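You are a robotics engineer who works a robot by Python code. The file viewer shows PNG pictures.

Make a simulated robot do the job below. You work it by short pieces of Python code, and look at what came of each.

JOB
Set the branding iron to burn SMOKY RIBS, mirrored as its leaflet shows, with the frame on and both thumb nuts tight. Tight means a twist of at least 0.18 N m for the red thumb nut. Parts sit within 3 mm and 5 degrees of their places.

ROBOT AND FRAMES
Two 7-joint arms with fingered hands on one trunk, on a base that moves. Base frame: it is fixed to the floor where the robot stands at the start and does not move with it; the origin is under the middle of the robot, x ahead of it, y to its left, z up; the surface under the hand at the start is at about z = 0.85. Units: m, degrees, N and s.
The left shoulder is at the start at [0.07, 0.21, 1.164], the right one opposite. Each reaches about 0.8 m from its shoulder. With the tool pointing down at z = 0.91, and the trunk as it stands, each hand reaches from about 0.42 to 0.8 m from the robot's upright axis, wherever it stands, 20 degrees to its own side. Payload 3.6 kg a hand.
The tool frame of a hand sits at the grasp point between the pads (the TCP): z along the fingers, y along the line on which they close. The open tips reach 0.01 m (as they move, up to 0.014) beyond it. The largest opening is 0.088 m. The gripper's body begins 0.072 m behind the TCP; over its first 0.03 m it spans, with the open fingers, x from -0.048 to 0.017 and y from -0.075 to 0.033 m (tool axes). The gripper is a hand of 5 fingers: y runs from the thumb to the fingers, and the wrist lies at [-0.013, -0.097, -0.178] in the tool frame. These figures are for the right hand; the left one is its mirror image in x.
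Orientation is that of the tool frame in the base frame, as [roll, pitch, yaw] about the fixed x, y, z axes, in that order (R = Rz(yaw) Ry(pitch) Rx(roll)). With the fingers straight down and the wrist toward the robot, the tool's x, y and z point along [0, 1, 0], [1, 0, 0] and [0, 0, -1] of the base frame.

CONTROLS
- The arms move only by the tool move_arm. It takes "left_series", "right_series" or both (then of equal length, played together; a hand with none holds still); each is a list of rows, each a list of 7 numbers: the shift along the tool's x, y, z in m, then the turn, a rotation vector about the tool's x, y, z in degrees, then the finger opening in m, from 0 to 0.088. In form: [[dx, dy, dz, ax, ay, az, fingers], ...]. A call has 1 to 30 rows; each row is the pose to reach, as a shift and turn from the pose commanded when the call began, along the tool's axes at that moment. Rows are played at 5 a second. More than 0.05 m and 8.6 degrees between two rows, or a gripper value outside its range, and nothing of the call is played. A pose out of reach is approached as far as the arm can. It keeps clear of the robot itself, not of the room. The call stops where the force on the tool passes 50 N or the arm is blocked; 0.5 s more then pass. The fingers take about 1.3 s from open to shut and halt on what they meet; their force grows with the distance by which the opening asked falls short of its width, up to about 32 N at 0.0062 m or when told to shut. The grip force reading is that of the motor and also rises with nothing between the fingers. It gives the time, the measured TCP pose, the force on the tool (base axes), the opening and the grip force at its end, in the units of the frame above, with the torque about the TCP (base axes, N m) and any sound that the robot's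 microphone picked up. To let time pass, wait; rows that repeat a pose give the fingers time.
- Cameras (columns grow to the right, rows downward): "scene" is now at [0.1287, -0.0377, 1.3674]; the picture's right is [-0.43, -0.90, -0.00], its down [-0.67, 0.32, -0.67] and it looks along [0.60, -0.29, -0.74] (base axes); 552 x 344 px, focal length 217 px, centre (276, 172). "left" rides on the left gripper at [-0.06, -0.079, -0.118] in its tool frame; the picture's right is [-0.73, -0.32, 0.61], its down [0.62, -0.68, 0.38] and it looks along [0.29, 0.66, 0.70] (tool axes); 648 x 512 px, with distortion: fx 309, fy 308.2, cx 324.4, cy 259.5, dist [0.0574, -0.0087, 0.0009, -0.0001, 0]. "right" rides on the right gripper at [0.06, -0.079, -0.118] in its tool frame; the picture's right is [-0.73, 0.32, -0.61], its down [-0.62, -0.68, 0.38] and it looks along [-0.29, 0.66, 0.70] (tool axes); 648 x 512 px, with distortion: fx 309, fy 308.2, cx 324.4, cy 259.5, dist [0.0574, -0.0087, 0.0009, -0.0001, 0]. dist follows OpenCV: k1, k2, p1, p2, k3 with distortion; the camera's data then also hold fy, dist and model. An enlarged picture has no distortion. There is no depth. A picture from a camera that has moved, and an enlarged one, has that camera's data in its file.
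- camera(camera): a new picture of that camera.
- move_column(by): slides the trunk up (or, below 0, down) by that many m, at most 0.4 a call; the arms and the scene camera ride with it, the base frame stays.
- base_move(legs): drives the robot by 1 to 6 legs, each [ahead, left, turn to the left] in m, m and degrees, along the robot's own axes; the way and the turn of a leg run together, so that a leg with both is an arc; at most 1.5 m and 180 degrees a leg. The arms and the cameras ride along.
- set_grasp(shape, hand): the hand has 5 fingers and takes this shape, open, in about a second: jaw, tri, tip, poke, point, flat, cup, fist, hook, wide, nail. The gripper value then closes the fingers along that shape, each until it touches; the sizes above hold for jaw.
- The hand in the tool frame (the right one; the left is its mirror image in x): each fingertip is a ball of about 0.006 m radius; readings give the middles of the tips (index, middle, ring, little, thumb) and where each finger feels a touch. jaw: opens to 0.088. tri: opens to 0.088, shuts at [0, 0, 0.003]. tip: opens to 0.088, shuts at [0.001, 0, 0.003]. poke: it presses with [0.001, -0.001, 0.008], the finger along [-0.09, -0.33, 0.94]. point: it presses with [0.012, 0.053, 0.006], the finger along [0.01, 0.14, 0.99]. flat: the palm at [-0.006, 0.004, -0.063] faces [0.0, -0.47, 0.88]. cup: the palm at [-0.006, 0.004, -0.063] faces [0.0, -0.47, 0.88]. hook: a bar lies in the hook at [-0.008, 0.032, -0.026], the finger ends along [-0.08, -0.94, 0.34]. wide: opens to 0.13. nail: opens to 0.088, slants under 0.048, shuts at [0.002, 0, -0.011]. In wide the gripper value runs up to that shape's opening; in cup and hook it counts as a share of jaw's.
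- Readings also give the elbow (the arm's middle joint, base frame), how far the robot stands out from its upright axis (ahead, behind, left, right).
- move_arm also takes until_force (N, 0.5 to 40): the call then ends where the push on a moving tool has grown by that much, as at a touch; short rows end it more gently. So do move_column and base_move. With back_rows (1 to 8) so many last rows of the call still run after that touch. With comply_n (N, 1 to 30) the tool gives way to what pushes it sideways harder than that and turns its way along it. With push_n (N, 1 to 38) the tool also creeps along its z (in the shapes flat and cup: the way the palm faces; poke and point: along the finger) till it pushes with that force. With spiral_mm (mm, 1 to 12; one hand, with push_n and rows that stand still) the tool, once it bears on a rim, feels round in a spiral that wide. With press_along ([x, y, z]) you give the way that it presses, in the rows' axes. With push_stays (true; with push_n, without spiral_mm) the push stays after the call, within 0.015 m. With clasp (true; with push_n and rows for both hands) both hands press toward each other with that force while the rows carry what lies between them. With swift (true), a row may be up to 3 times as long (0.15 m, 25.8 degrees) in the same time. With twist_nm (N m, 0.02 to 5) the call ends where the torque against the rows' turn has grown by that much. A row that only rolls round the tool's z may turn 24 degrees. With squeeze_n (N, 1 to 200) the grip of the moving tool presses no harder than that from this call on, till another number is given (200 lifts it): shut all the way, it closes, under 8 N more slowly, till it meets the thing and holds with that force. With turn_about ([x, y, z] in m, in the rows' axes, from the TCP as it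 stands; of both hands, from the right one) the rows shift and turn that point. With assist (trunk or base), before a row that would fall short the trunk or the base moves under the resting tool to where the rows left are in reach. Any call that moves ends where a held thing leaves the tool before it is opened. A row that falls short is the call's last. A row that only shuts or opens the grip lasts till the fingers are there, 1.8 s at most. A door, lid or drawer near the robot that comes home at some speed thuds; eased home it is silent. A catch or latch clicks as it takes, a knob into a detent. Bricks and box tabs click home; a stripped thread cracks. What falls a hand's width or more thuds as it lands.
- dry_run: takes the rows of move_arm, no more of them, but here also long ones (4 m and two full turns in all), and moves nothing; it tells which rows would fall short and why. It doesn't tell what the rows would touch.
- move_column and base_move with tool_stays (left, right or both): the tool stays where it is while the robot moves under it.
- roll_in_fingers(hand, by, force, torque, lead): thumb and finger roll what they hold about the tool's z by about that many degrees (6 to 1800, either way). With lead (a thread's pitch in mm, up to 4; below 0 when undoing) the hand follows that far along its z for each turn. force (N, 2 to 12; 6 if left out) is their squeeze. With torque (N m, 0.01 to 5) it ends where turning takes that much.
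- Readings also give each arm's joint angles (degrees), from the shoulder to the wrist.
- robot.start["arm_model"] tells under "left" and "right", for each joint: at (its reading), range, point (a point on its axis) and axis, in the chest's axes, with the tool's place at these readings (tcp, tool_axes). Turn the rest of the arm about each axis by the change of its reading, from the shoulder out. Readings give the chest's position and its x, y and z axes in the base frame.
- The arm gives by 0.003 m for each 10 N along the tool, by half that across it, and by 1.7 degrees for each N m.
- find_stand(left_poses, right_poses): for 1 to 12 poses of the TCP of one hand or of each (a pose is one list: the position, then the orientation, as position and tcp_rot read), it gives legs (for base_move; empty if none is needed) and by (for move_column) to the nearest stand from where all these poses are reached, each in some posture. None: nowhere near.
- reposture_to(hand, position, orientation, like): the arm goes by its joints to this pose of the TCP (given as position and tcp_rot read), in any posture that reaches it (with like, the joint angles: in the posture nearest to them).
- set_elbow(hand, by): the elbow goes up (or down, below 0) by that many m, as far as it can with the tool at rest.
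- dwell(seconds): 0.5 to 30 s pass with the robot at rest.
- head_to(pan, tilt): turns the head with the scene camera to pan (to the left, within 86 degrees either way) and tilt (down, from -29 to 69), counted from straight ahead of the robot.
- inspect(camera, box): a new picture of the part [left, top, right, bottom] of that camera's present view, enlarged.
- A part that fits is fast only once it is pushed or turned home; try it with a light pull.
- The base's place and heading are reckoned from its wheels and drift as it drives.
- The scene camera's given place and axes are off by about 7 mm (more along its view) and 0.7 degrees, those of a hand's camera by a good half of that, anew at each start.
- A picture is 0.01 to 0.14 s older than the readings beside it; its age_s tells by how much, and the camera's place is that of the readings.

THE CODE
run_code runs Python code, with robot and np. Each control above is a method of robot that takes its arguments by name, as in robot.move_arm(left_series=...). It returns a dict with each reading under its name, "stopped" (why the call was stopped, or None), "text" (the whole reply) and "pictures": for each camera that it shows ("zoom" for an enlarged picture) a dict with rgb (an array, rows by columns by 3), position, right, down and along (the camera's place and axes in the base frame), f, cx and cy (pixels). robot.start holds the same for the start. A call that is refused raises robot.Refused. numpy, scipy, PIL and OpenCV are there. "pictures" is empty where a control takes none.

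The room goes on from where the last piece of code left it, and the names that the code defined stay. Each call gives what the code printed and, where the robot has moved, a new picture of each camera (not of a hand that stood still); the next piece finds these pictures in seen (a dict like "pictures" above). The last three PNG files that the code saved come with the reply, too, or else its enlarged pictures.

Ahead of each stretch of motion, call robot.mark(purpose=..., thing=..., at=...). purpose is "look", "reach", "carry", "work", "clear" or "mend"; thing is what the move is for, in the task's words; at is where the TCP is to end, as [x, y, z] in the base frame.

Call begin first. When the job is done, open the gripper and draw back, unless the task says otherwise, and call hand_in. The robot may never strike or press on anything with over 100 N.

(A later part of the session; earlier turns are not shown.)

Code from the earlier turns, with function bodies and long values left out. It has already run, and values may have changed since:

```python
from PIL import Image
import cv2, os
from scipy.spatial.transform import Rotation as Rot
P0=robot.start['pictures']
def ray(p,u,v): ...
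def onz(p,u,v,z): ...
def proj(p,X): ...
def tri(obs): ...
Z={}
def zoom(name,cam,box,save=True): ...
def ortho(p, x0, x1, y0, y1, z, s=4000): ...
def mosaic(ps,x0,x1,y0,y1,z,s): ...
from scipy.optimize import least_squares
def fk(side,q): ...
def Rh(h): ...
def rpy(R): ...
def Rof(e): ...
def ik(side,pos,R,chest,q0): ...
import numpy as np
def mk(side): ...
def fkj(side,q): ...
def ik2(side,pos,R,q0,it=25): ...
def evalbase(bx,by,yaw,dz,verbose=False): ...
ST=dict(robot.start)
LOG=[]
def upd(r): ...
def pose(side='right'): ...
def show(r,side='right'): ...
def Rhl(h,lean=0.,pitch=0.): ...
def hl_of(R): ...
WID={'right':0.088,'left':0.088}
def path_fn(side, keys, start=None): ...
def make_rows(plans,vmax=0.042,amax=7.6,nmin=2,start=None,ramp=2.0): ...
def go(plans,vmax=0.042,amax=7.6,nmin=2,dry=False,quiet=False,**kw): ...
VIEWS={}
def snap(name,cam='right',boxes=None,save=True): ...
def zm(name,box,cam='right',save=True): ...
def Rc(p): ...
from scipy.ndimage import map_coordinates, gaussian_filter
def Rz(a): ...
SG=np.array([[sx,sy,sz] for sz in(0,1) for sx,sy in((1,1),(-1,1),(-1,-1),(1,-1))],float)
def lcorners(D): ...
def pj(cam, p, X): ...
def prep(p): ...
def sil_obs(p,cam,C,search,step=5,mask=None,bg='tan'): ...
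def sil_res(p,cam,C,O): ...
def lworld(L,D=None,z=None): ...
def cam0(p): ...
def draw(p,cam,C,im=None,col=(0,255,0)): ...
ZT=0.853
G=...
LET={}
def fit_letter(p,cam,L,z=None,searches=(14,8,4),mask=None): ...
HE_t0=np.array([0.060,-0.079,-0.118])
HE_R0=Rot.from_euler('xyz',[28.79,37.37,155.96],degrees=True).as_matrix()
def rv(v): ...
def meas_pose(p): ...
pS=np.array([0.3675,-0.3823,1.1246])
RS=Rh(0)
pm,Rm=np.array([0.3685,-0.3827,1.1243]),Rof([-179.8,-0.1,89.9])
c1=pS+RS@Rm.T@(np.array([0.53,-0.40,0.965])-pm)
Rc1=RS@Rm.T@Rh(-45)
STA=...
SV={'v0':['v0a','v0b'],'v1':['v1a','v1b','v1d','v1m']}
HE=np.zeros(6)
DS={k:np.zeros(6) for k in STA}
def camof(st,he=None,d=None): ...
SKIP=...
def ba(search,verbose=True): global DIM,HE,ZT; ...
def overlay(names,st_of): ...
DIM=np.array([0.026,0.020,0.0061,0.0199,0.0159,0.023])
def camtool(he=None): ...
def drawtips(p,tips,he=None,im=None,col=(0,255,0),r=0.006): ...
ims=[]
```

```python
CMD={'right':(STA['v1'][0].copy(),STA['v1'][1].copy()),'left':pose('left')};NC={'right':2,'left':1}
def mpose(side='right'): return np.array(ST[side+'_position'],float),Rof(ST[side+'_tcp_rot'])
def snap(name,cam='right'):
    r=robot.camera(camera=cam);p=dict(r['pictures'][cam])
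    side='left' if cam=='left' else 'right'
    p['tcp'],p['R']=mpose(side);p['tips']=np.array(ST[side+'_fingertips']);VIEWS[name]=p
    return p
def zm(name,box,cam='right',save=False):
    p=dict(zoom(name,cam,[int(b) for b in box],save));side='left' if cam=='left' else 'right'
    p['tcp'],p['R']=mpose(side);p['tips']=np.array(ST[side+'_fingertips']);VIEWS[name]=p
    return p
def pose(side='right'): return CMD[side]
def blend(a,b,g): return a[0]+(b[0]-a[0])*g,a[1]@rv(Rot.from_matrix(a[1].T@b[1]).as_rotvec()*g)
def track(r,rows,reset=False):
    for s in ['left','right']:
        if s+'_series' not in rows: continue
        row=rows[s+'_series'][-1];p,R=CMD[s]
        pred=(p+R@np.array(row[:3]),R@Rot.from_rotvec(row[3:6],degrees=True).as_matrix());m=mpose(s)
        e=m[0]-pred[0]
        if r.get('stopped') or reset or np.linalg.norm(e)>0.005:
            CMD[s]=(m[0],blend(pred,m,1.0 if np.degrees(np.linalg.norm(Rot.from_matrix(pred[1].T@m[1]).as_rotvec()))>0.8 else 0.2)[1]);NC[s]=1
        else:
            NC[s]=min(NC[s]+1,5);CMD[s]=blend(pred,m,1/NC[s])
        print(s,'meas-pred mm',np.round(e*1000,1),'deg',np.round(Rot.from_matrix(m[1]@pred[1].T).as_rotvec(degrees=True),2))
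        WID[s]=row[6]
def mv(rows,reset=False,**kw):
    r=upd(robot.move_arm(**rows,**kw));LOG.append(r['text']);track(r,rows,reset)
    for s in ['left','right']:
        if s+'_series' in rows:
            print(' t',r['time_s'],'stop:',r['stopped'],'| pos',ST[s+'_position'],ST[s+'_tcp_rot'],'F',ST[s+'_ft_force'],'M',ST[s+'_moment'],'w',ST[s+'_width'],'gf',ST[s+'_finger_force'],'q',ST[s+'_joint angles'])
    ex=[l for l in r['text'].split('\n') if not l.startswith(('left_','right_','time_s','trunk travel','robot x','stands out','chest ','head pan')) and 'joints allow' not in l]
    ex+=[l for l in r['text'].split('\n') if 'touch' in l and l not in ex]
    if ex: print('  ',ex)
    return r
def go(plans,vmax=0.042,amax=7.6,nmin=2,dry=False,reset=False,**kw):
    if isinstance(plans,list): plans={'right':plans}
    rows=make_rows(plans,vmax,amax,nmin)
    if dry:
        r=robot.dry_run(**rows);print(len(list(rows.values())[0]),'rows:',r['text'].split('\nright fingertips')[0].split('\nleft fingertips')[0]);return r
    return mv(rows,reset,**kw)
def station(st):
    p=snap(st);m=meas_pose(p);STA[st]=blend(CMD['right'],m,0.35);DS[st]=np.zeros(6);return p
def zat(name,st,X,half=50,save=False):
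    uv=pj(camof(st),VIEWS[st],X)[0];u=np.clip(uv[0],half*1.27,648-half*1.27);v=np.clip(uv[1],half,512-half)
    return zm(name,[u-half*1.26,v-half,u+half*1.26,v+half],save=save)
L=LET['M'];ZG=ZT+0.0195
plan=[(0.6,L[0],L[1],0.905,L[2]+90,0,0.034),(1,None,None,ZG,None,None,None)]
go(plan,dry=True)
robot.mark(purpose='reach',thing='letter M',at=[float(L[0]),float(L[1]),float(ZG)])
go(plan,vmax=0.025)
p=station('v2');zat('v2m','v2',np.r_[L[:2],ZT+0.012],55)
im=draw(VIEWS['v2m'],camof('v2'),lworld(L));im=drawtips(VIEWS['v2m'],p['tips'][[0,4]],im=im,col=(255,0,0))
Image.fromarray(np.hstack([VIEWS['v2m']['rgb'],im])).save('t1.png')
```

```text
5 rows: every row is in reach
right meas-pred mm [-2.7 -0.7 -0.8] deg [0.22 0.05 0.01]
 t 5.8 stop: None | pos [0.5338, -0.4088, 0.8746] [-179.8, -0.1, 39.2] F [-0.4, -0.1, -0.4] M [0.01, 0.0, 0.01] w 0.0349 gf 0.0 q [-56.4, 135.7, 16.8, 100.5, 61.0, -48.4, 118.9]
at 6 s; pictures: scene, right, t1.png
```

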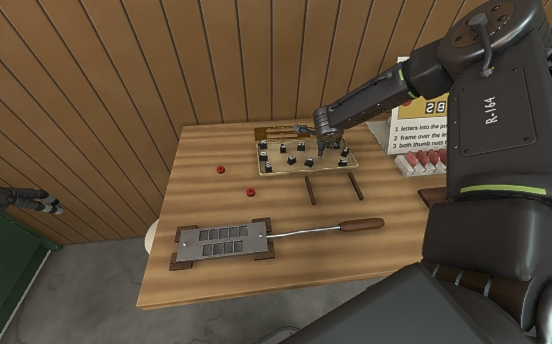

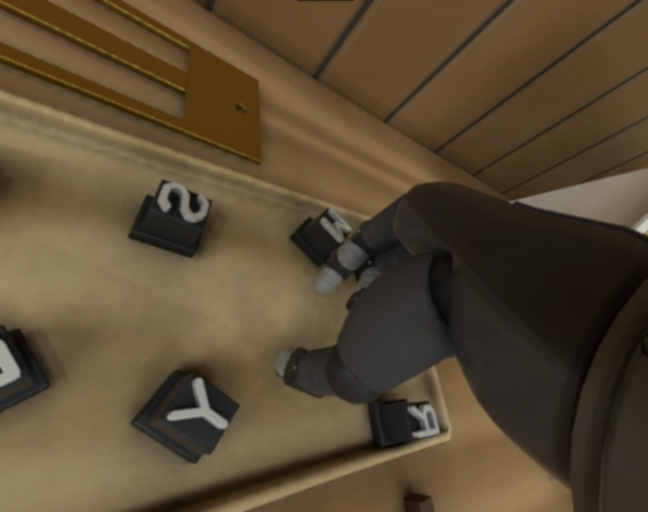

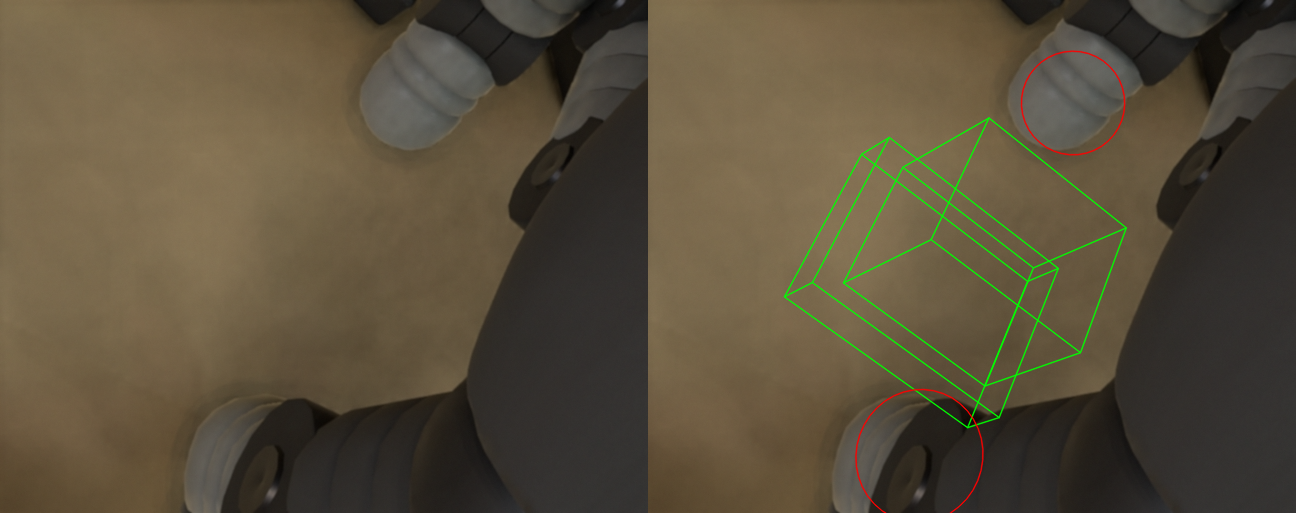

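```python
print(LOG[-1])
zm('v2a',[270,185,390,300],save=True)
im=p['rgb'].copy()
for k in LET: draw(p,camof('v2'),lworld(LET[k]),im)
Image.fromarray(cv2.resize(im,None,fx=1.6,fy=1.6)).save('t1.png')
zoom('s2a','scene',[280,115,370,180])
```

```text
time_s: 5.8
left_position: [0.4597, 0.271, 1.019]
left_tcp_rot: [179.9, -0.2, 35.0]
left_ft_force: [0.0, -0.1, 0.2]
left_moment: [0.0, 0.01, 0.01]
left_width: 0.0876
left_finger_force: 0.0
left_shape: jaw
left_fingertips: [[-0.0052, 0.0491, 0.0022], [0.0086, 0.05, 0.0029], [0.0226, 0.0509, 0.0001], [0.036, 0.0472, -0.0162], [0.0007, -0.0502, 0.0019]]
left_joint angles: [114.6, 77.6, -111.2, 114.4, 109.4, -55.5, -23.3]
left_elbow: [0.1567, 0.5042, 1.1915]
right_position: [0.5338, -0.4088, 0.8746]
right_tcp_rot: [-179.8, -0.1, 39.2]
right_ft_force: [-0.4, -0.1, -0.4]
right_moment: [0.01, 0.0, 0.01]
right_width: 0.0349
right_finger_force: 0.0
right_shape: tip
right_fingertips: [[-0.0004, 0.0233, 0.003], [-0.0074, -0.0029, -0.039], [-0.0211, -0.0061, -0.0472], [-0.0304, -0.0073, -0.052], [0.0001, -0.0229, 0.0026]]
right_joint angles: [-56.4, 135.7, 16.8, 100.5, 61.0, -48.4, 118.9]
right_elbow: [0.2726, -0.4183, 1.2649]
right joints allow a turn about the tool's z of: [40.0, -110.0]
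trunk travel left (down, up): [-0.7, 0.24]
robot x, y, heading: [-0.0016, 0.003, 0.0]
stands out: [0.57, 0.267, 0.573, 0.494]
chest position: [0.0032, -0.0, 1.1631]
chest axes: [[1.0, 0.0, -0.0026], [0.0, 1.0, -0.0001], [0.0026, 0.0001, 1.0]]
head pan, tilt: [-25.3, 48.0]
at 6 s; pictures: v2a.png, t1.png, s2a.png
```

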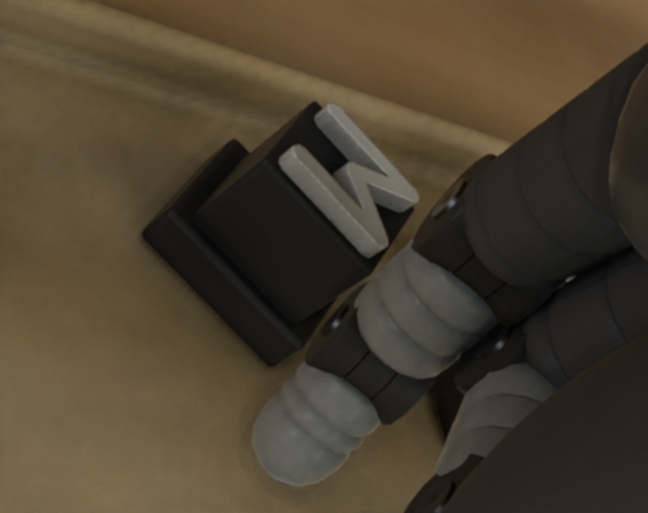

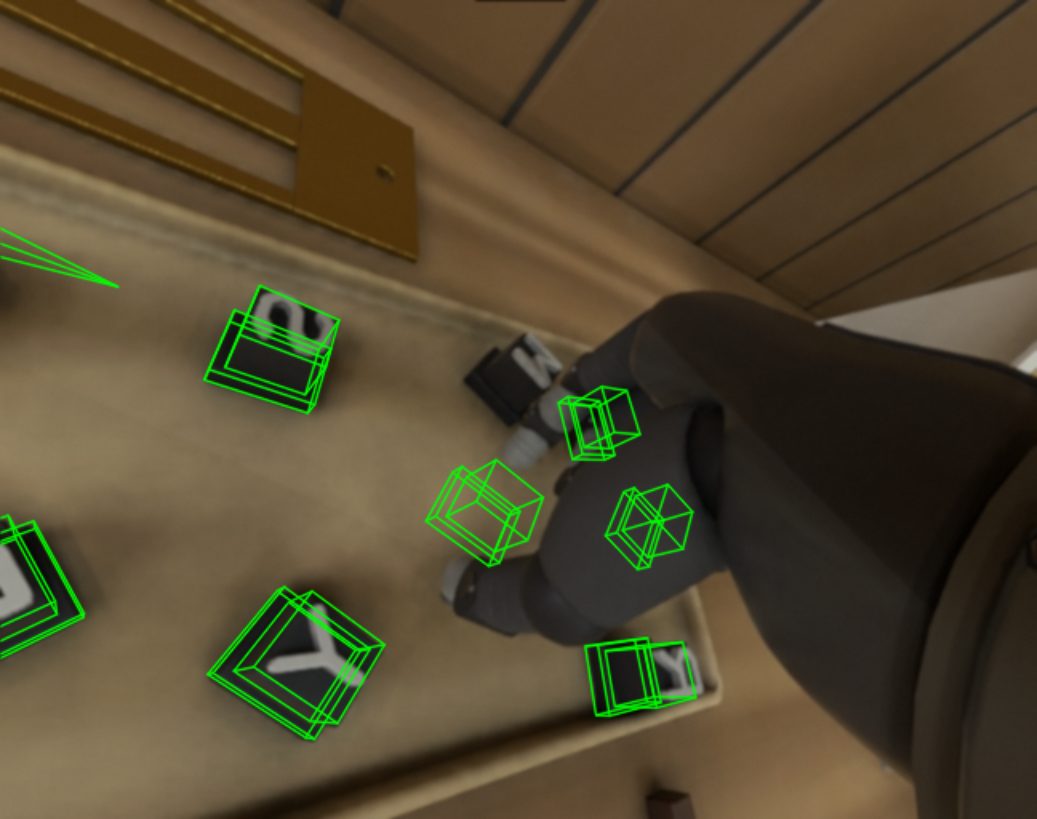

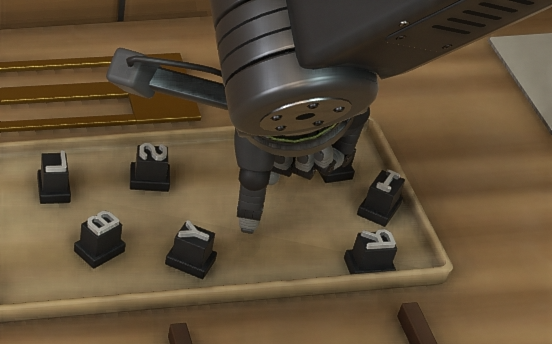

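```python
zm('v2b',[110,165,240,270]);zm('v2c',[115,355,255,475])
X=onz(VIEWS['v2a'],143,235,ZT);X2=onz(VIEWS['v2a'],271,366,ZT);print(X,X2)
d=X2-X;h=np.degrees(np.arctan2(d[1],d[0]));c=(X+X2)/2+Rz(h)@[0,0.01,0];print(c,h)
LET['M0']=LET['M'].copy();LET['M']=np.array([c[0],c[1],h])
SKIP|={('v0','M'),('v1','M'),('v2','M0'),('v2','T'),('v2','I'),('v2','R'),('v2','L'),('v2','K'),('v2','O'),('v2','S1'),('v2','B')}
SV['v2']=['v2a','v2b','v2c']
# fingertip observations: (view, tip, u, v)
TIPOBS=[('v0f',np.array([0.,0.0477,0.0011]),268,286),('v1i',np.array([0.,0.0258,0.003]),260,287),('v2m',np.array([0,0.0233,0.003]),411,98)]
def ba(search,verbose=True,fixdim=True,extra=None):
    global HE,DIM,ZT
    OB=[]
    for st,vs in SV.items():
        for n in vs:
            for k in LET:
                if (n,k) in SKIP or (st,k) in SKIP: continue
                if st in ONLY and k not in ONLY[st]: continue
                O=np.array(sil_obs(VIEWS[n],camof(st),lworld(LET[k]),search))
                if len(O)>=10: OB.append((st,n,k,O))
    ks=list(LET);sts=list(SV)
    x0=np.r_[HE,DIM,ZT,np.concatenate([DS[s] for s in sts]),np.concatenate([LET[k] for k in ks])]
    def un(x): 
        return x[:6],x[6:12],x[12],dict(zip(sts,x[13:13+6*len(sts)].reshape(-1,6))),dict(zip(ks,x[13+6*len(sts):].reshape(-1,3)))
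    def f(x):
        he,D,z,ds,L=un(x);cams={s:camof(s,he,ds[s]) for s in sts}
        r=np.concatenate([sil_res(VIEWS[n],cams[st],lworld(L[k],D,z),O) for st,n,k,O in OB])
        r=np.sign(r)*np.sqrt(np.log1p((r/0.7)**2))*0.7
        pr=[he[:3]/0.003,he[3:]/np.radians(0.35),(D-DIM0)/0.00005]+[np.r_[ds[s][:3]/0.0008,ds[s][3:]/np.radians(0.1)] for s in sts]+[(L[k]-LET[k])/[.02,.02,20] for k in ks]
        pr+=[(pj(camtool(he),VIEWS[n],t)[0]-[u,v])/(VIEWS[n]['f']/0.17*0.0009) for n,t,u,v in TIPOBS]
        return np.r_[r,np.concatenate(pr)]
    sc=np.r_[[.001]*3,[.003]*3,[.001]*7,np.tile([.001]*3+[.003]*3,len(sts)),np.tile([.001,.001,2],len(ks))]
    s=least_squares(f,x0,x_scale=sc,max_nfev=20)
    HE,DIM,ZT,ds,L=un(s.x);DS.update(ds);LET.update(L)
    if verbose:
        cov=np.linalg.inv(s.jac.T@s.jac);sd=np.sqrt(np.diag(cov))
        print('n',len(s.fun),'rms %.2f'%np.sqrt(np.mean(s.fun**2)),'HE',HE[:3]*1000,np.degrees(HE[3:]),'sd',sd[:3]*1000,np.degrees(sd[3:6]),'DIM',DIM*1000,'ZT %.4f %.4f'%(ZT,sd[12]))
DIM0=DIM.copy();ONLY={}
for s in (24,12,6,4): ba(s)
print(LET,DS)
print('moved',LET['M']-LET['M0'])
ims=[draw(VIEWS[n],camof('v2'),lworld(LET[k])) for n,k in [('v2a','M'),('v2c','Y')]]
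Image.fromarray(np.hstack(ims)).save('t1.png')
```

```text
[ 0.5863 -0.4241  0.8559] [ 0.5649 -0.4376  0.8559]
[ 0.5809 -0.4393  0.8559] -147.78417144780875
n 1503 rms 0.45 HE [-3.761 -0.417 -0.851] [-0.2607  0.3737  0.0652] sd [0.7667 1.3135 1.3479] [0.0769 0.0838 0.2841] DIM [25.985  19.9977  6.1409 19.9127 15.8214 23.0314] ZT 0.8572 0.0014
n 1509 rms 0.39 HE [-3.7607 -0.4602 -0.8857] [-0.2637  0.3793  0.0678] sd [0.7666 1.3137 1.3477] [0.0768 0.0832 0.2841] DIM [25.9811 19.9973  6.1392 19.9157 15.822  23.0332] ZT 0.8572 0.0014
n 1509 rms 0.37 HE [-3.7631 -0.4489 -0.8828] [-0.2607  0.3774  0.0659] sd [0.7666 1.3136 1.3477] [0.0767 0.083  0.284 ] DIM [25.9839 19.9973  6.1403 19.9134 15.8215 23.0313] ZT 0.8572 0.0014
n 1510 rms 0.36 HE [-3.7651 -0.4563 -0.8831] [-0.263   0.3793  0.0665] sd [0.7666 1.3136 1.3477] [0.0767 0.083  0.284 ] DIM [25.9838 19.997   6.1392 19.914  15.8213 23.0322] ZT 0.8572 0.0014
{'K': array([ 0.6564, -0.2445, 73.7089]), 'L': array([  0.6123,  -0.2993, -21.7801]), 'S2': array([ 0.5946, -0.3612, 60.5096]), 'O': array([ 0.6019, -0.2221, 65.6675]), 'S1': array([  0.5477,  -0.2167, -10.5914]), 'B': array([  0.5502,  -0.3003, -77.9168]), 'Y': array([ 0.5185, -0.3473, 34.6409]), 'M': array([   0.5792,   -0.441 , -148.4583]), 'T': array([  0.5545,  -0.4792, -12.8567]), 'I': array([  0.5086,  -0.4836, -59.6764]), 'R': array([   0.4688,   -0.4443, -109.    ]), 'M0': array([   0.5353,   -0.4083, -140.8166])} {'v0': array([-0.0001,  0.0002,  0.0003,  0.0012,  0.0008, -0.001 ]), 'v1': array([-0.0004,  0.0001,  0.0001, -0.0003, -0.0007, -0.0001]), 'v2': array([ 0.0006, -0.0003, -0.0004, -0.0008,  0.0003,  0.0012])}
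moved [ 0.0439 -0.0327 -7.6418]
at 6 s; pictures: t1.png
```

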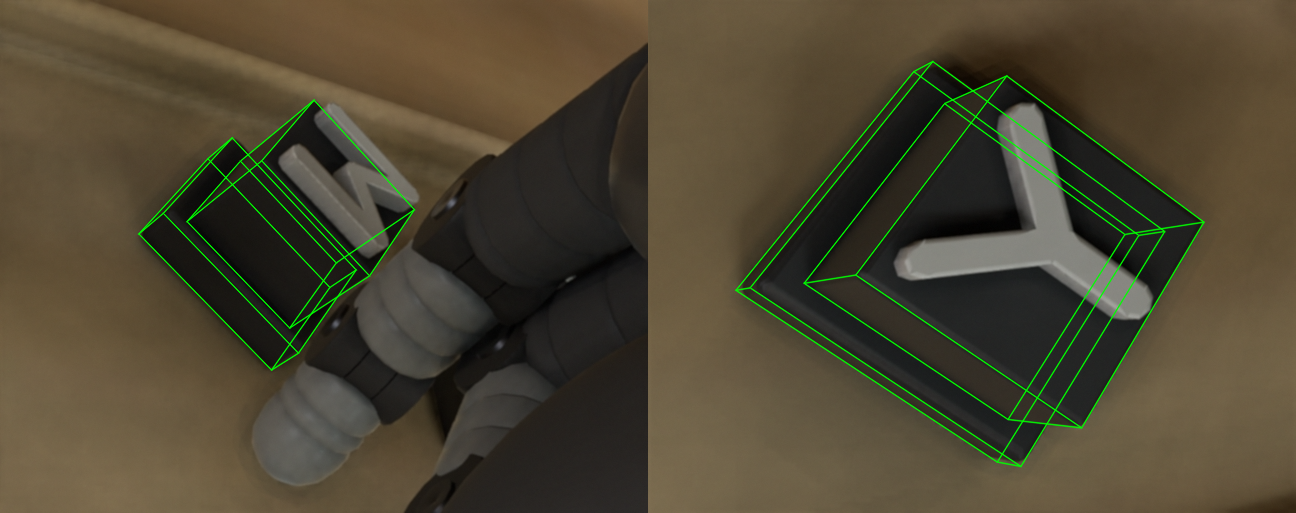

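```python
def cv(n,st=None):
    st=st or n[:2];p=dict(VIEWS[n]);o,R=camof(st);p['position']=o;p['right'],p['down'],p['along']=R.T;return p
zm('v2d',[380,370,480,460],save=False)
print('rim corner',tri([(cv('v0b'),326,494),(cv('v1b'),513,471)]))
print('frame hole R',tri([(cv('v0b'),428.5,37),(cv('v1c'),483,294)]))
print('frame corner',tri([(cv('v0c'),1134-648,391),(cv('v1c'),553,203)]),tri([(cv('v0c'),1040-648,454),(cv('v1c'),521,446)]))
im1=cv2.resize(VIEWS['v0b']['rgb'][385:513,250:412],(648,513),interpolation=cv2.INTER_CUBIC)
Image.fromarray(np.hstack([im1,VIEWS['v2d']['rgb']])).save('t1.png')
```

```text
rim corner (array([ 0.4437, -0.4824,  0.8654]), [0.00026924386076346193, 0.0002692438607636488])
frame hole R (array([ 0.6803, -0.4288,  0.8554]), [0.00019760642755750342, 0.00019760642755749813])
frame corner (array([ 0.7099, -0.453 ,  0.8561]), [0.0002634293551208059, 0.0002634293551206789]) (array([ 0.6391, -0.4283,  0.8569]), [1.4543245647177415e-05, 1.4543245647357486e-05])
at 6 s; pictures: t1.png
```

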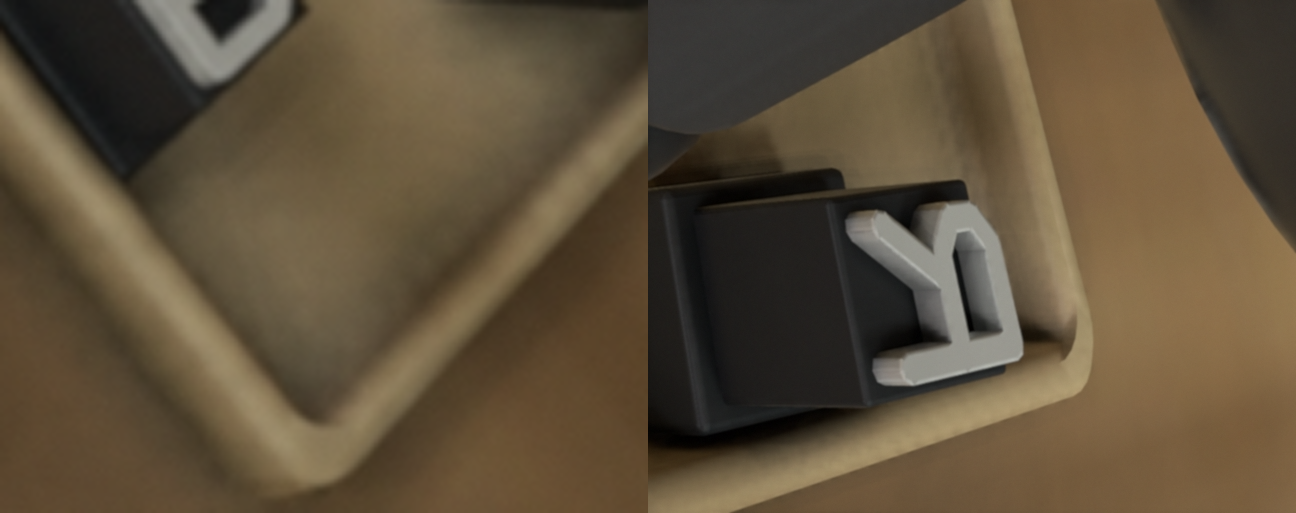

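```python
L=LET['M'];ZG=ZT+0.020
p0=CMD['right'][0]
plan=[(0.25,p0[0]+0.002,p0[1]-0.001,0.903,None,0,0.032),(0.5,(p0[0]+L[0])/2,(p0[1]+L[1])/2,0.912,L[2]+93,0,None),(0.75,L[0],L[1],0.903,L[2]+90,0,None),(1,None,None,ZG,None,None,None)]
r=go(plan,vmax=0.016,dry=True)
if 'every row is in reach' in r['text']:
    robot.mark(purpose='mend',thing='letter M, found at a new place',at=[float(L[0]),float(L[1]),float(ZG)])
    go(plan,vmax=0.016)
    p=station('v3');zat('v3m','v3',np.r_[L[:2],ZT+0.012],55)
    im=draw(VIEWS['v3m'],camof('v3'),lworld(L));im=drawtips(VIEWS['v3m'],p['tips'][[0,4]],im=im,col=(255,0,0))
    Image.fromarray(np.hstack([VIEWS['v3m']['rgb'],im])).save('t1.png')
```

```text
9 rows: every row is in reach
right meas-pred mm [-0.4  2.  -0.3] deg [ 0.1  -0.17 -0.14]
 t 8.1 stop: None | pos [0.5788, -0.439, 0.8769] [180.0, -0.2, 31.4] F [-0.4, 0.1, -1.1] M [0.01, -0.01, 0.01] w 0.0335 gf 0.0 q [-63.1, 139.4, 20.3, 84.5, 73.3, -47.7, 111.7]
at 8 s; pictures: scene, right, t1.png
```

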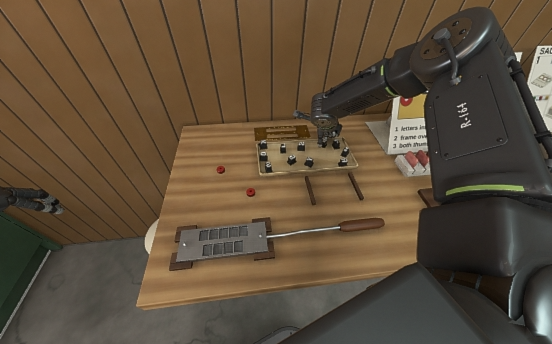

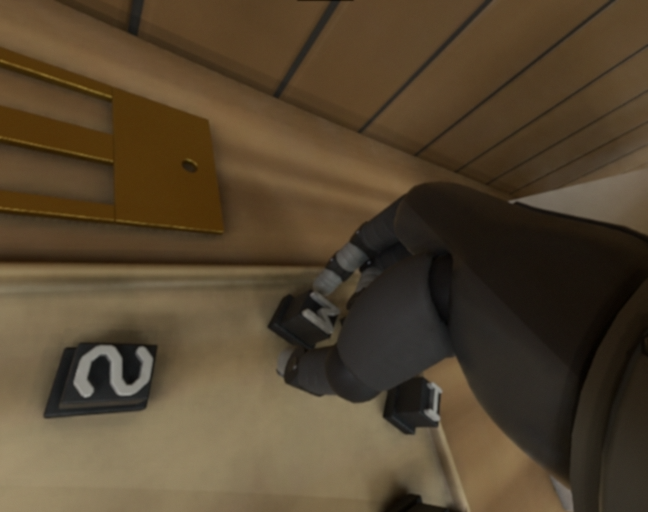

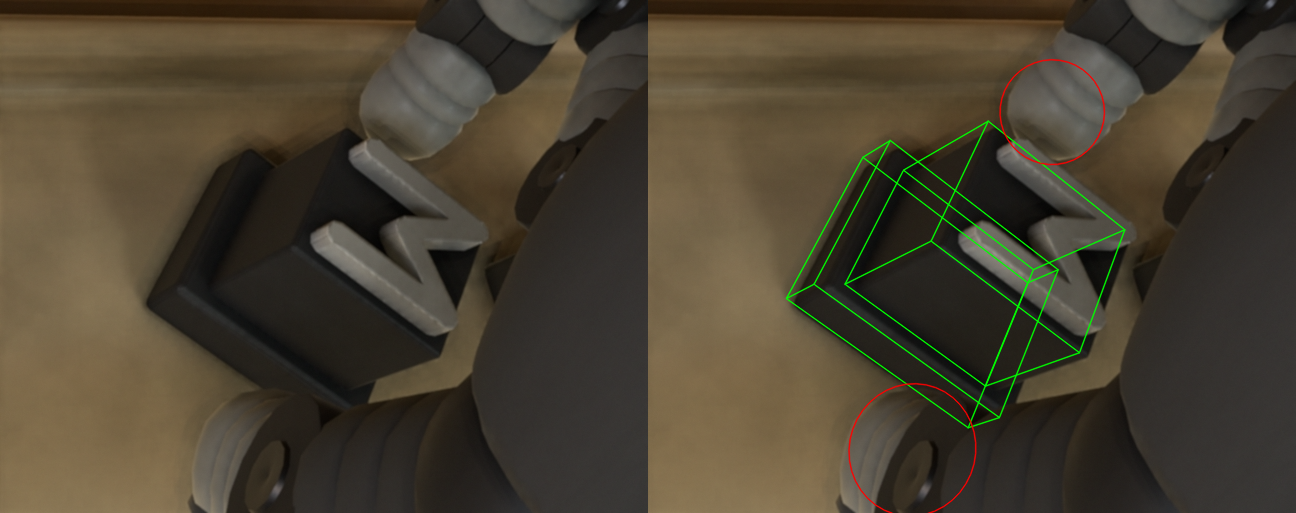

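```python
zm('v3a',[30,320,170,430])
SV['v3']=['v3m','v3a'];ONLY['v3']={'M','S2'}
for s in (12,6,4): ba(s,verbose=(s==4))
def intool(st,L,z=None):
    p,R=STA[st];R=rv(DS[st][3:])@R;p=p+DS[st][:3]
    return R.T@(np.r_[L[:2],ZT if z is None else z]-p),(L[2]-hl_of(R)[0]+180)%360-180
print(intool('v3',LET['M']),DS['v3'])
off=intool('v3',LET['M'])[0]
if abs(off[0])<0.002 and abs(off[1])<0.002:
    robot.mark(purpose='reach',thing='letter M',at=[float(x) for x in CMD['right'][0]])
    r=mv({'right_series':[[0,0,0,0,0,0,0.0]]},squeeze_n=12)
    print(ST['right_fingertips'])
    p=station('v4');zat('v4m','v4',np.r_[L[:2],ZT+0.012],55)
    Lf,no,md=fit_letter(VIEWS['v4m'],camof('v4'),LET['M'],searches=(16,8,4));print(Lf,no,md,intool('v4',Lf))
    im=draw(VIEWS['v4m'],camof('v4'),lworld(Lf));im=drawtips(VIEWS['v4m'],p['tips'][[0,4]],im=im,col=(255,0,0))
    Image.fromarray(np.hstack([VIEWS['v4m']['rgb'],im])).save('t1.png')
```

```text
n 1880 rms 0.37 HE [-3.5517 -1.1712 -1.2298] [-0.3745  0.4199  0.0486] sd [0.7156 1.2782 1.3028] [0.065  0.0721 0.2711] DIM [25.9883 19.9824  6.1546 19.9    15.811  23.0397] ZT 0.8581 0.0014
(array([-0.0003, -0.0003,  0.0185]), np.float64(-89.84108275516762)) [ 0.0006 -0.0004 -0.0007 -0.0018 -0.0027 -0.0005]
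right meas-pred mm [-0.3  1.6 -0.4] deg [-0.06 -0.09 -0.01]
 t 10.1 stop: None | pos [0.5788, -0.4389, 0.8768] [179.9, -0.1, 31.5] F [-0.1, 0.4, 0.4] M [0.0, -0.01, 0.0] w 0.014 gf 11.9 q [-63.1, 139.4, 20.3, 84.5, 73.3, -47.7, 111.7]
   ['right_touch: [[0.0008, 0.0094, 0.0025], -, -, -, [0.0013, -0.0068, 0.0024]]']
[[0.001, 0.0126, 0.0029], [-0.0067, -0.003, -0.0452], [-0.0207, -0.0053, -0.0514], [-0.0302, -0.006, -0.056], [-0.0002, -0.0114, 0.0016]]
[   0.5776   -0.4382 -144.4987] 89 0.43228596868269165 (array([-0.0002, -0.002 ,  0.0191]), np.float64(-86.00611148095933))
at 10 s; pictures: scene, right, t1.png
```

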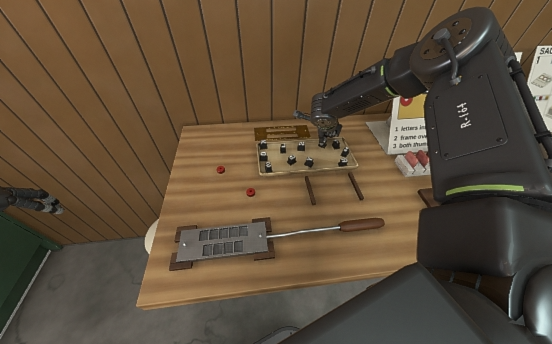

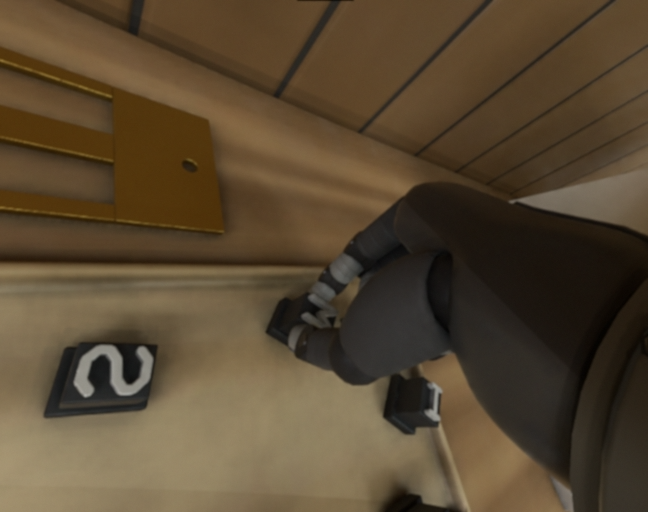

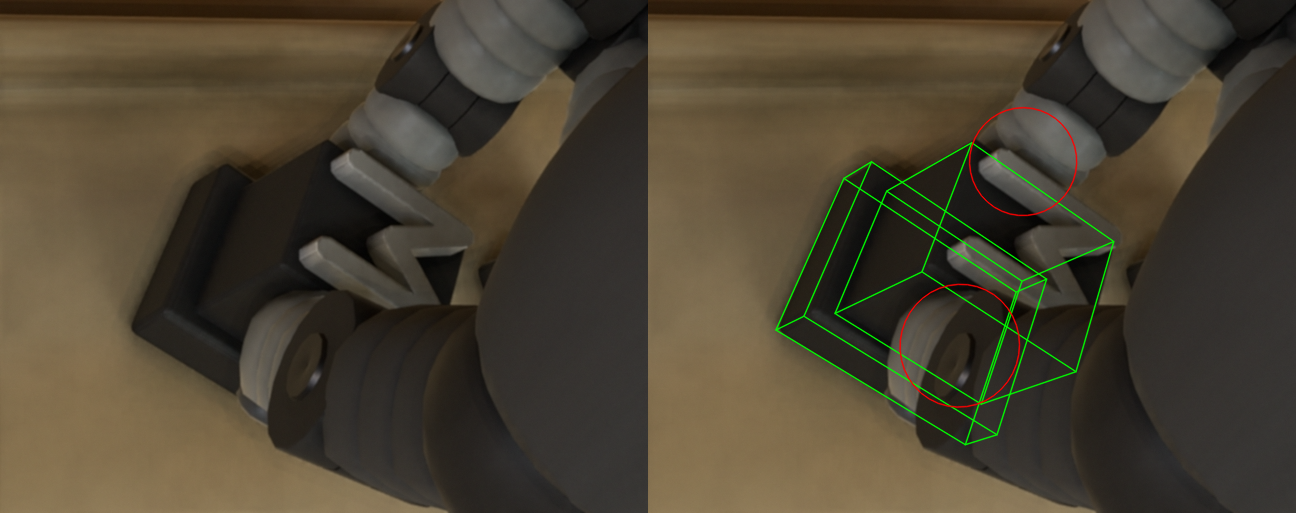

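```python
snap('l2','left')
a=zm('l2a',[440,0,620,185],'left',save=True)
b=zoom('s4a','scene',[170,210,280,275])
Image.fromarray(Z['a_l2']['rgb']).save('t1.png')
```

```text
at 10 s; pictures: l2a.png, s4a.png, t1.png
```

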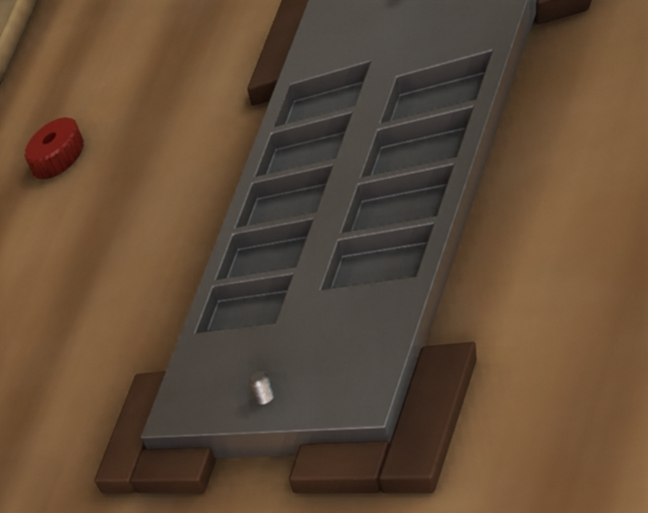

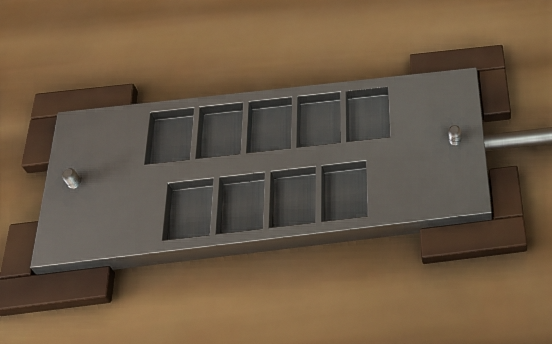

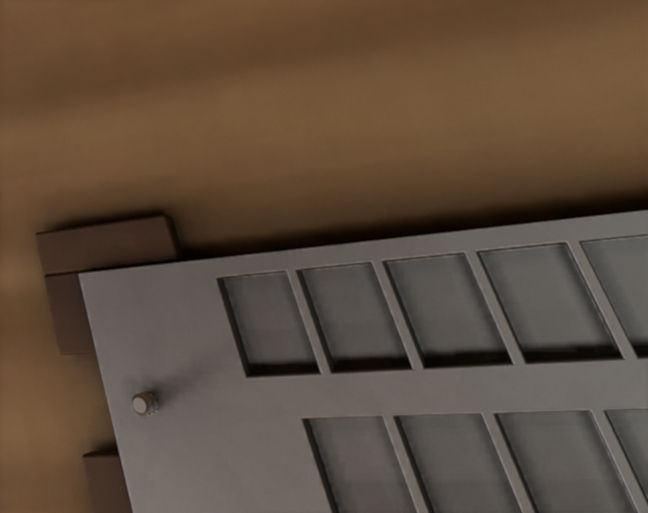

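```python
A=Z['a_l2'];B=VIEWS['l2a'];S=Z['s4a']
pts={'plate FL':((79,273),(142,437),(57,113)),'p1 FL':((216,278),(195,333),(149,113)),'p1 NL':((246,378),(277,322),(144,165)),'p1 FR':((287,270),(212,286),(194,108)),'p4 FR':((568,241),(271,133),(341,92)),'q1 FL':((303,419),(320,290),(167,183))}
for k,(a,b,s) in pts.items():
    print(k,tri([(A,*a),(B,*b)]),onz(S,*s,0.868))
zi=0.868
for k,uv in {'p1FL':(195,333),'p1NL':(277,322),'p1FR':(212,286),'p1NR':(293,275),'p5FR':(290,85),'p5NR':(370,62),'q1FL':(320,290),'q1NL':(416,277),'q4FR':(396,75),'q4NR':(493,50),'plFL':(142,437),'plNL':(388,428)}.items(): print(k,onz(B,*uv,zi))
```

```text
plate FL (array([0.4463, 0.0612, 0.8627]), [0.0016796797719063619, 0.0016796797719063675]) [0.457  0.0684 0.868 ]
p1 FL (array([0.4267, 0.0203, 0.8628]), [0.001408228004026739, 0.0014082280040266589]) [0.4376 0.0273 0.868 ]
p1 NL (array([0.4005, 0.0291, 0.863 ]), [0.0016076467457582008, 0.0016076467457581236]) [0.4116 0.0352 0.868 ]
p1 FR (array([ 0.4202, -0.0003,  0.8624]), [0.0012701518446013524, 0.0012701518446013014]) [0.4307 0.0065 0.868 ]
p4 FR (array([ 0.397 , -0.0691,  0.8616]), [0.0013912836980162098, 0.0013912836980163206]) [ 0.4078 -0.0623  0.868 ]
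q1 FL (array([0.3867, 0.0209, 0.8624]), [0.0012050908401692116, 0.0012050908401691717]) [0.398  0.0273 0.868 ]
p1FL [0.4241 0.0256 0.868 ]
p1NL [0.3983 0.034  0.868 ]
p1FR [0.4178 0.0059 0.868 ]
p1NR [0.3923 0.0153 0.868 ]
p5FR [ 0.3873 -0.0821  0.868 ]
p5NR [ 0.3624 -0.0734  0.868 ]
q1FL [0.3851 0.0266 0.868 ]
q1NL [0.3597 0.0355 0.868 ]
q4FR [ 0.3559 -0.0603  0.868 ]
q4NR [ 0.3304 -0.0507  0.868 ]
plFL [0.443  0.0658 0.868 ]
plNL [0.372  0.0907 0.868 ]
at 10 s; pictures: none, as the robot has not moved
```

```python
def carry_keys(tx,ty,tz,th,zc=0.935,lean=0,w=None,lift=0.03):
    p0,R0=CMD['right'];h0,l0=hl_of(R0)
    if abs(l0)<1:l0=0
    return [(0.10,p0[0]+0.01*(tx-p0[0]),p0[1]+0.01*(ty-p0[1]),p0[2]+lift,h0+0.01*(th-h0),l0,w),(0.5,(p0[0]+tx)/2,(p0[1]+ty)/2,zc,(h0+th)/2,(l0+lean)/2,None),(0.92,tx-0.005*(tx-p0[0]),ty-0.005*(ty-p0[1]),tz+0.015,th,lean,None),(1,tx,ty,tz,th,lean,None)]
plan=carry_keys(0.387,-0.054,0.900,67.5)
r=go(plan,dry=True)
if 'every row is in reach' in r['text']:
    robot.mark(purpose='carry',thing='letter M',at=[0.387,-0.054,0.900])
    go(plan)
    p=station('v5');zm('v5m',[245,270,383,380],save=True);zm('v5w',[170,190,430,440],save=True)
    snap('l5','left');zm('l5a',[470,0,590,95],'left',save=True)
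```

```text
20 rows: every row is in reach
right meas-pred mm [-1.6 -0.1  0.6] deg [-0.18  0.08  0.1 ]
 t 14.7 stop: None | pos [0.3854, -0.0541, 0.9006] [-179.8, 0.0, 157.6] F [-0.7, -0.9, -1.3] M [-0.01, 0.03, 0.02] w 0.0126 gf 12.1 q [-62.0, 145.4, 39.8, 129.8, 51.5, -18.4, 49.6]
   ['right_touch: [[0.0007, 0.0086, 0.0031], -, -, -, [0.0009, -0.0072, 0.0021]]']
at 15 s; pictures: scene, right, v5m.png, v5w.png, l5a.png
```

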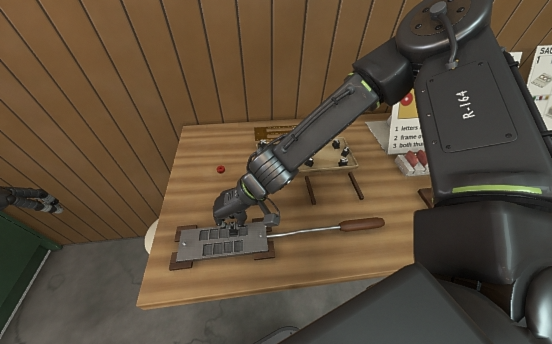

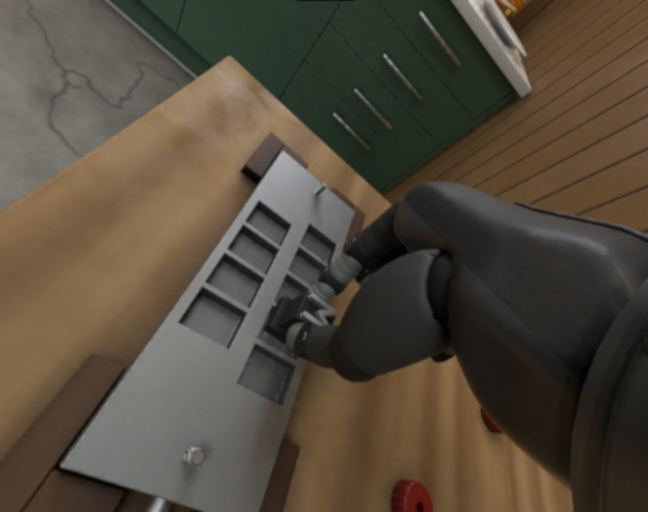

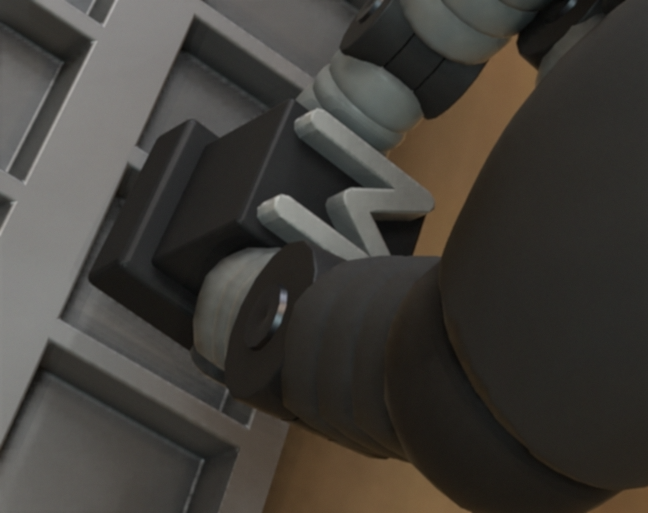

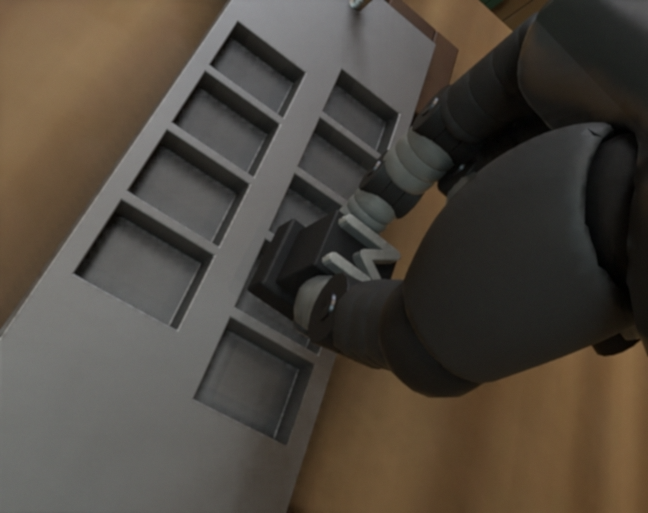

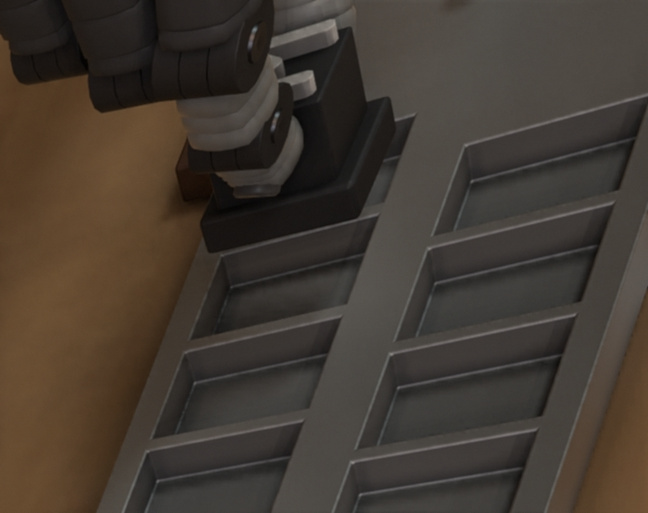

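```python
ID=np.array([0.0274,0.0214,0.0242,0.0376])  # pocket length,width,pitch,row pitch
PK={'Y':(0,0),'K':(0,1),'O':(0,2),'M':(0,3),'S2':(0,4),'S1':(1,0),'B':(1,1),'I':(1,2),'R':(1,3)}
def pcen(row,i,D=None):
    D=ID if D is None else D
    return np.array([D[3]/2,(2-i)*D[2],0]) if row==0 else np.array([-D[3]/2,(1.5-i)*D[2],0])
CO={'FL':(1,1),'NL':(-1,1),'NR':(-1,-1),'FR':(1,-1)}
def pcor(row,i,c,D=None):
    D=ID if D is None else D
    return pcen(row,i,D)+[CO[c][0]*D[0]/2,CO[c][1]*D[1]/2,0]
def iron_pts(D=None): return np.array([pcor(r,i,c,D) for r,i in PK.values() for c in CO])
def padd(cam,x): return cam[0]+x[:3],rv(x[3:])@cam[1]
def toiron(cam,IP):  # IP=(x,y,z,yaw)
    R=Rz(IP[3]);return R.T@(cam[0]-np.array(IP[:3])),R.T@cam[1]
IP=np.array([0.377,-0.025,0.866,-18.7])
clk={'v5w':[(1,3,'NR',75,273),(1,3,'NL',121,200),(1,3,'FL',214,254),(1,3,'FR',178,330),(1,2,'NR',128,190),(1,2,'NL',167,130),(1,2,'FL',250,184),(1,2,'FR',219,246),(1,0,'NR',210,64),(1,0,'NL',238,22),(1,0,'FL',305,73),(1,0,'FR',283,116),(0,4,'NR',194,398),(0,4,'NL',230,317),(0,4,'FL',312,365),(0,4,'FR',287,445),(0,0,'NL',341,69),(0,0,'FL',398,113),(0,2,'NL',295,174)],
'l5a':[(0,4,'NR',416,114),(0,2,'NR',379,213),(0,2,'FR',221,255),(0,2,'FL',188,340),(0,1,'FR',184,352),(0,1,'NR',341,316),(0,1,'FL',151,439),(0,0,'FR',146,452),(0,0,'NR',303,421),(1,3,'FR',465,145),(1,3,'FL',432,236),(1,2,'FR',428,248),(1,2,'NR',614,203),(1,1,'FR',390,353),(1,1,'NR',576,316),(1,0,'FR',351,462),(1,0,'NR',536,431)]}
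CI={'v5w':toiron(camof('v5'),IP),'l5a':toiron(cam0(VIEWS['l5a']),IP)}
def f(x):
    D=np.array([x[12],x[13],ID[2],x[14]]);r=[]
    for j,n in enumerate(clk):
        r.append((pj(padd(CI[n],x[6*j:6*j+6]),VIEWS[n],np.array([pcor(*c[:3],D) for c in clk[n]]))-np.array([c[3:] for c in clk[n]])).ravel())
    return np.concatenate(r)
s=least_squares(f,np.r_[np.zeros(12),ID[[0,1,3]]],x_scale=0.001);print(s.x,np.std(s.fun))
for j,n in enumerate(clk): CI[n]=padd(CI[n],s.x[6*j:6*j+6])
ID[[0,1,3]]=s.x[12:]
def ironpose(camI,camW):
    R=camW[1]@camI[1].T;return camW[0]-R@camI[0],Rot.from_matrix(R).as_euler('xyz',degrees=True)
print(ironpose(CI['v5w'],camof('v5')),ironpose(CI['l5a'],cam0(VIEWS['l5a'])))
zm('v5q',[170,240,300,360],save=True);zm('v5p',[225,320,325,415],save=True)
```

```text
[-0.0022 -0.0017 -0.0023  0.015   0.0042 -0.0129  0.1101  0.0562  0.0158
 -0.0854  0.3694 -0.0208  0.0281  0.0222  0.0366] 13.89044251357455
(array([ 0.3785, -0.0255,  0.867 ]), array([ -0.8609,  -0.2334, -17.9617])) (array([ 0.3726, -0.0549,  0.8441]), array([  4.8973, -21.1881, -18.4078]))
at 15 s; pictures: v5q.png, v5p.png
```

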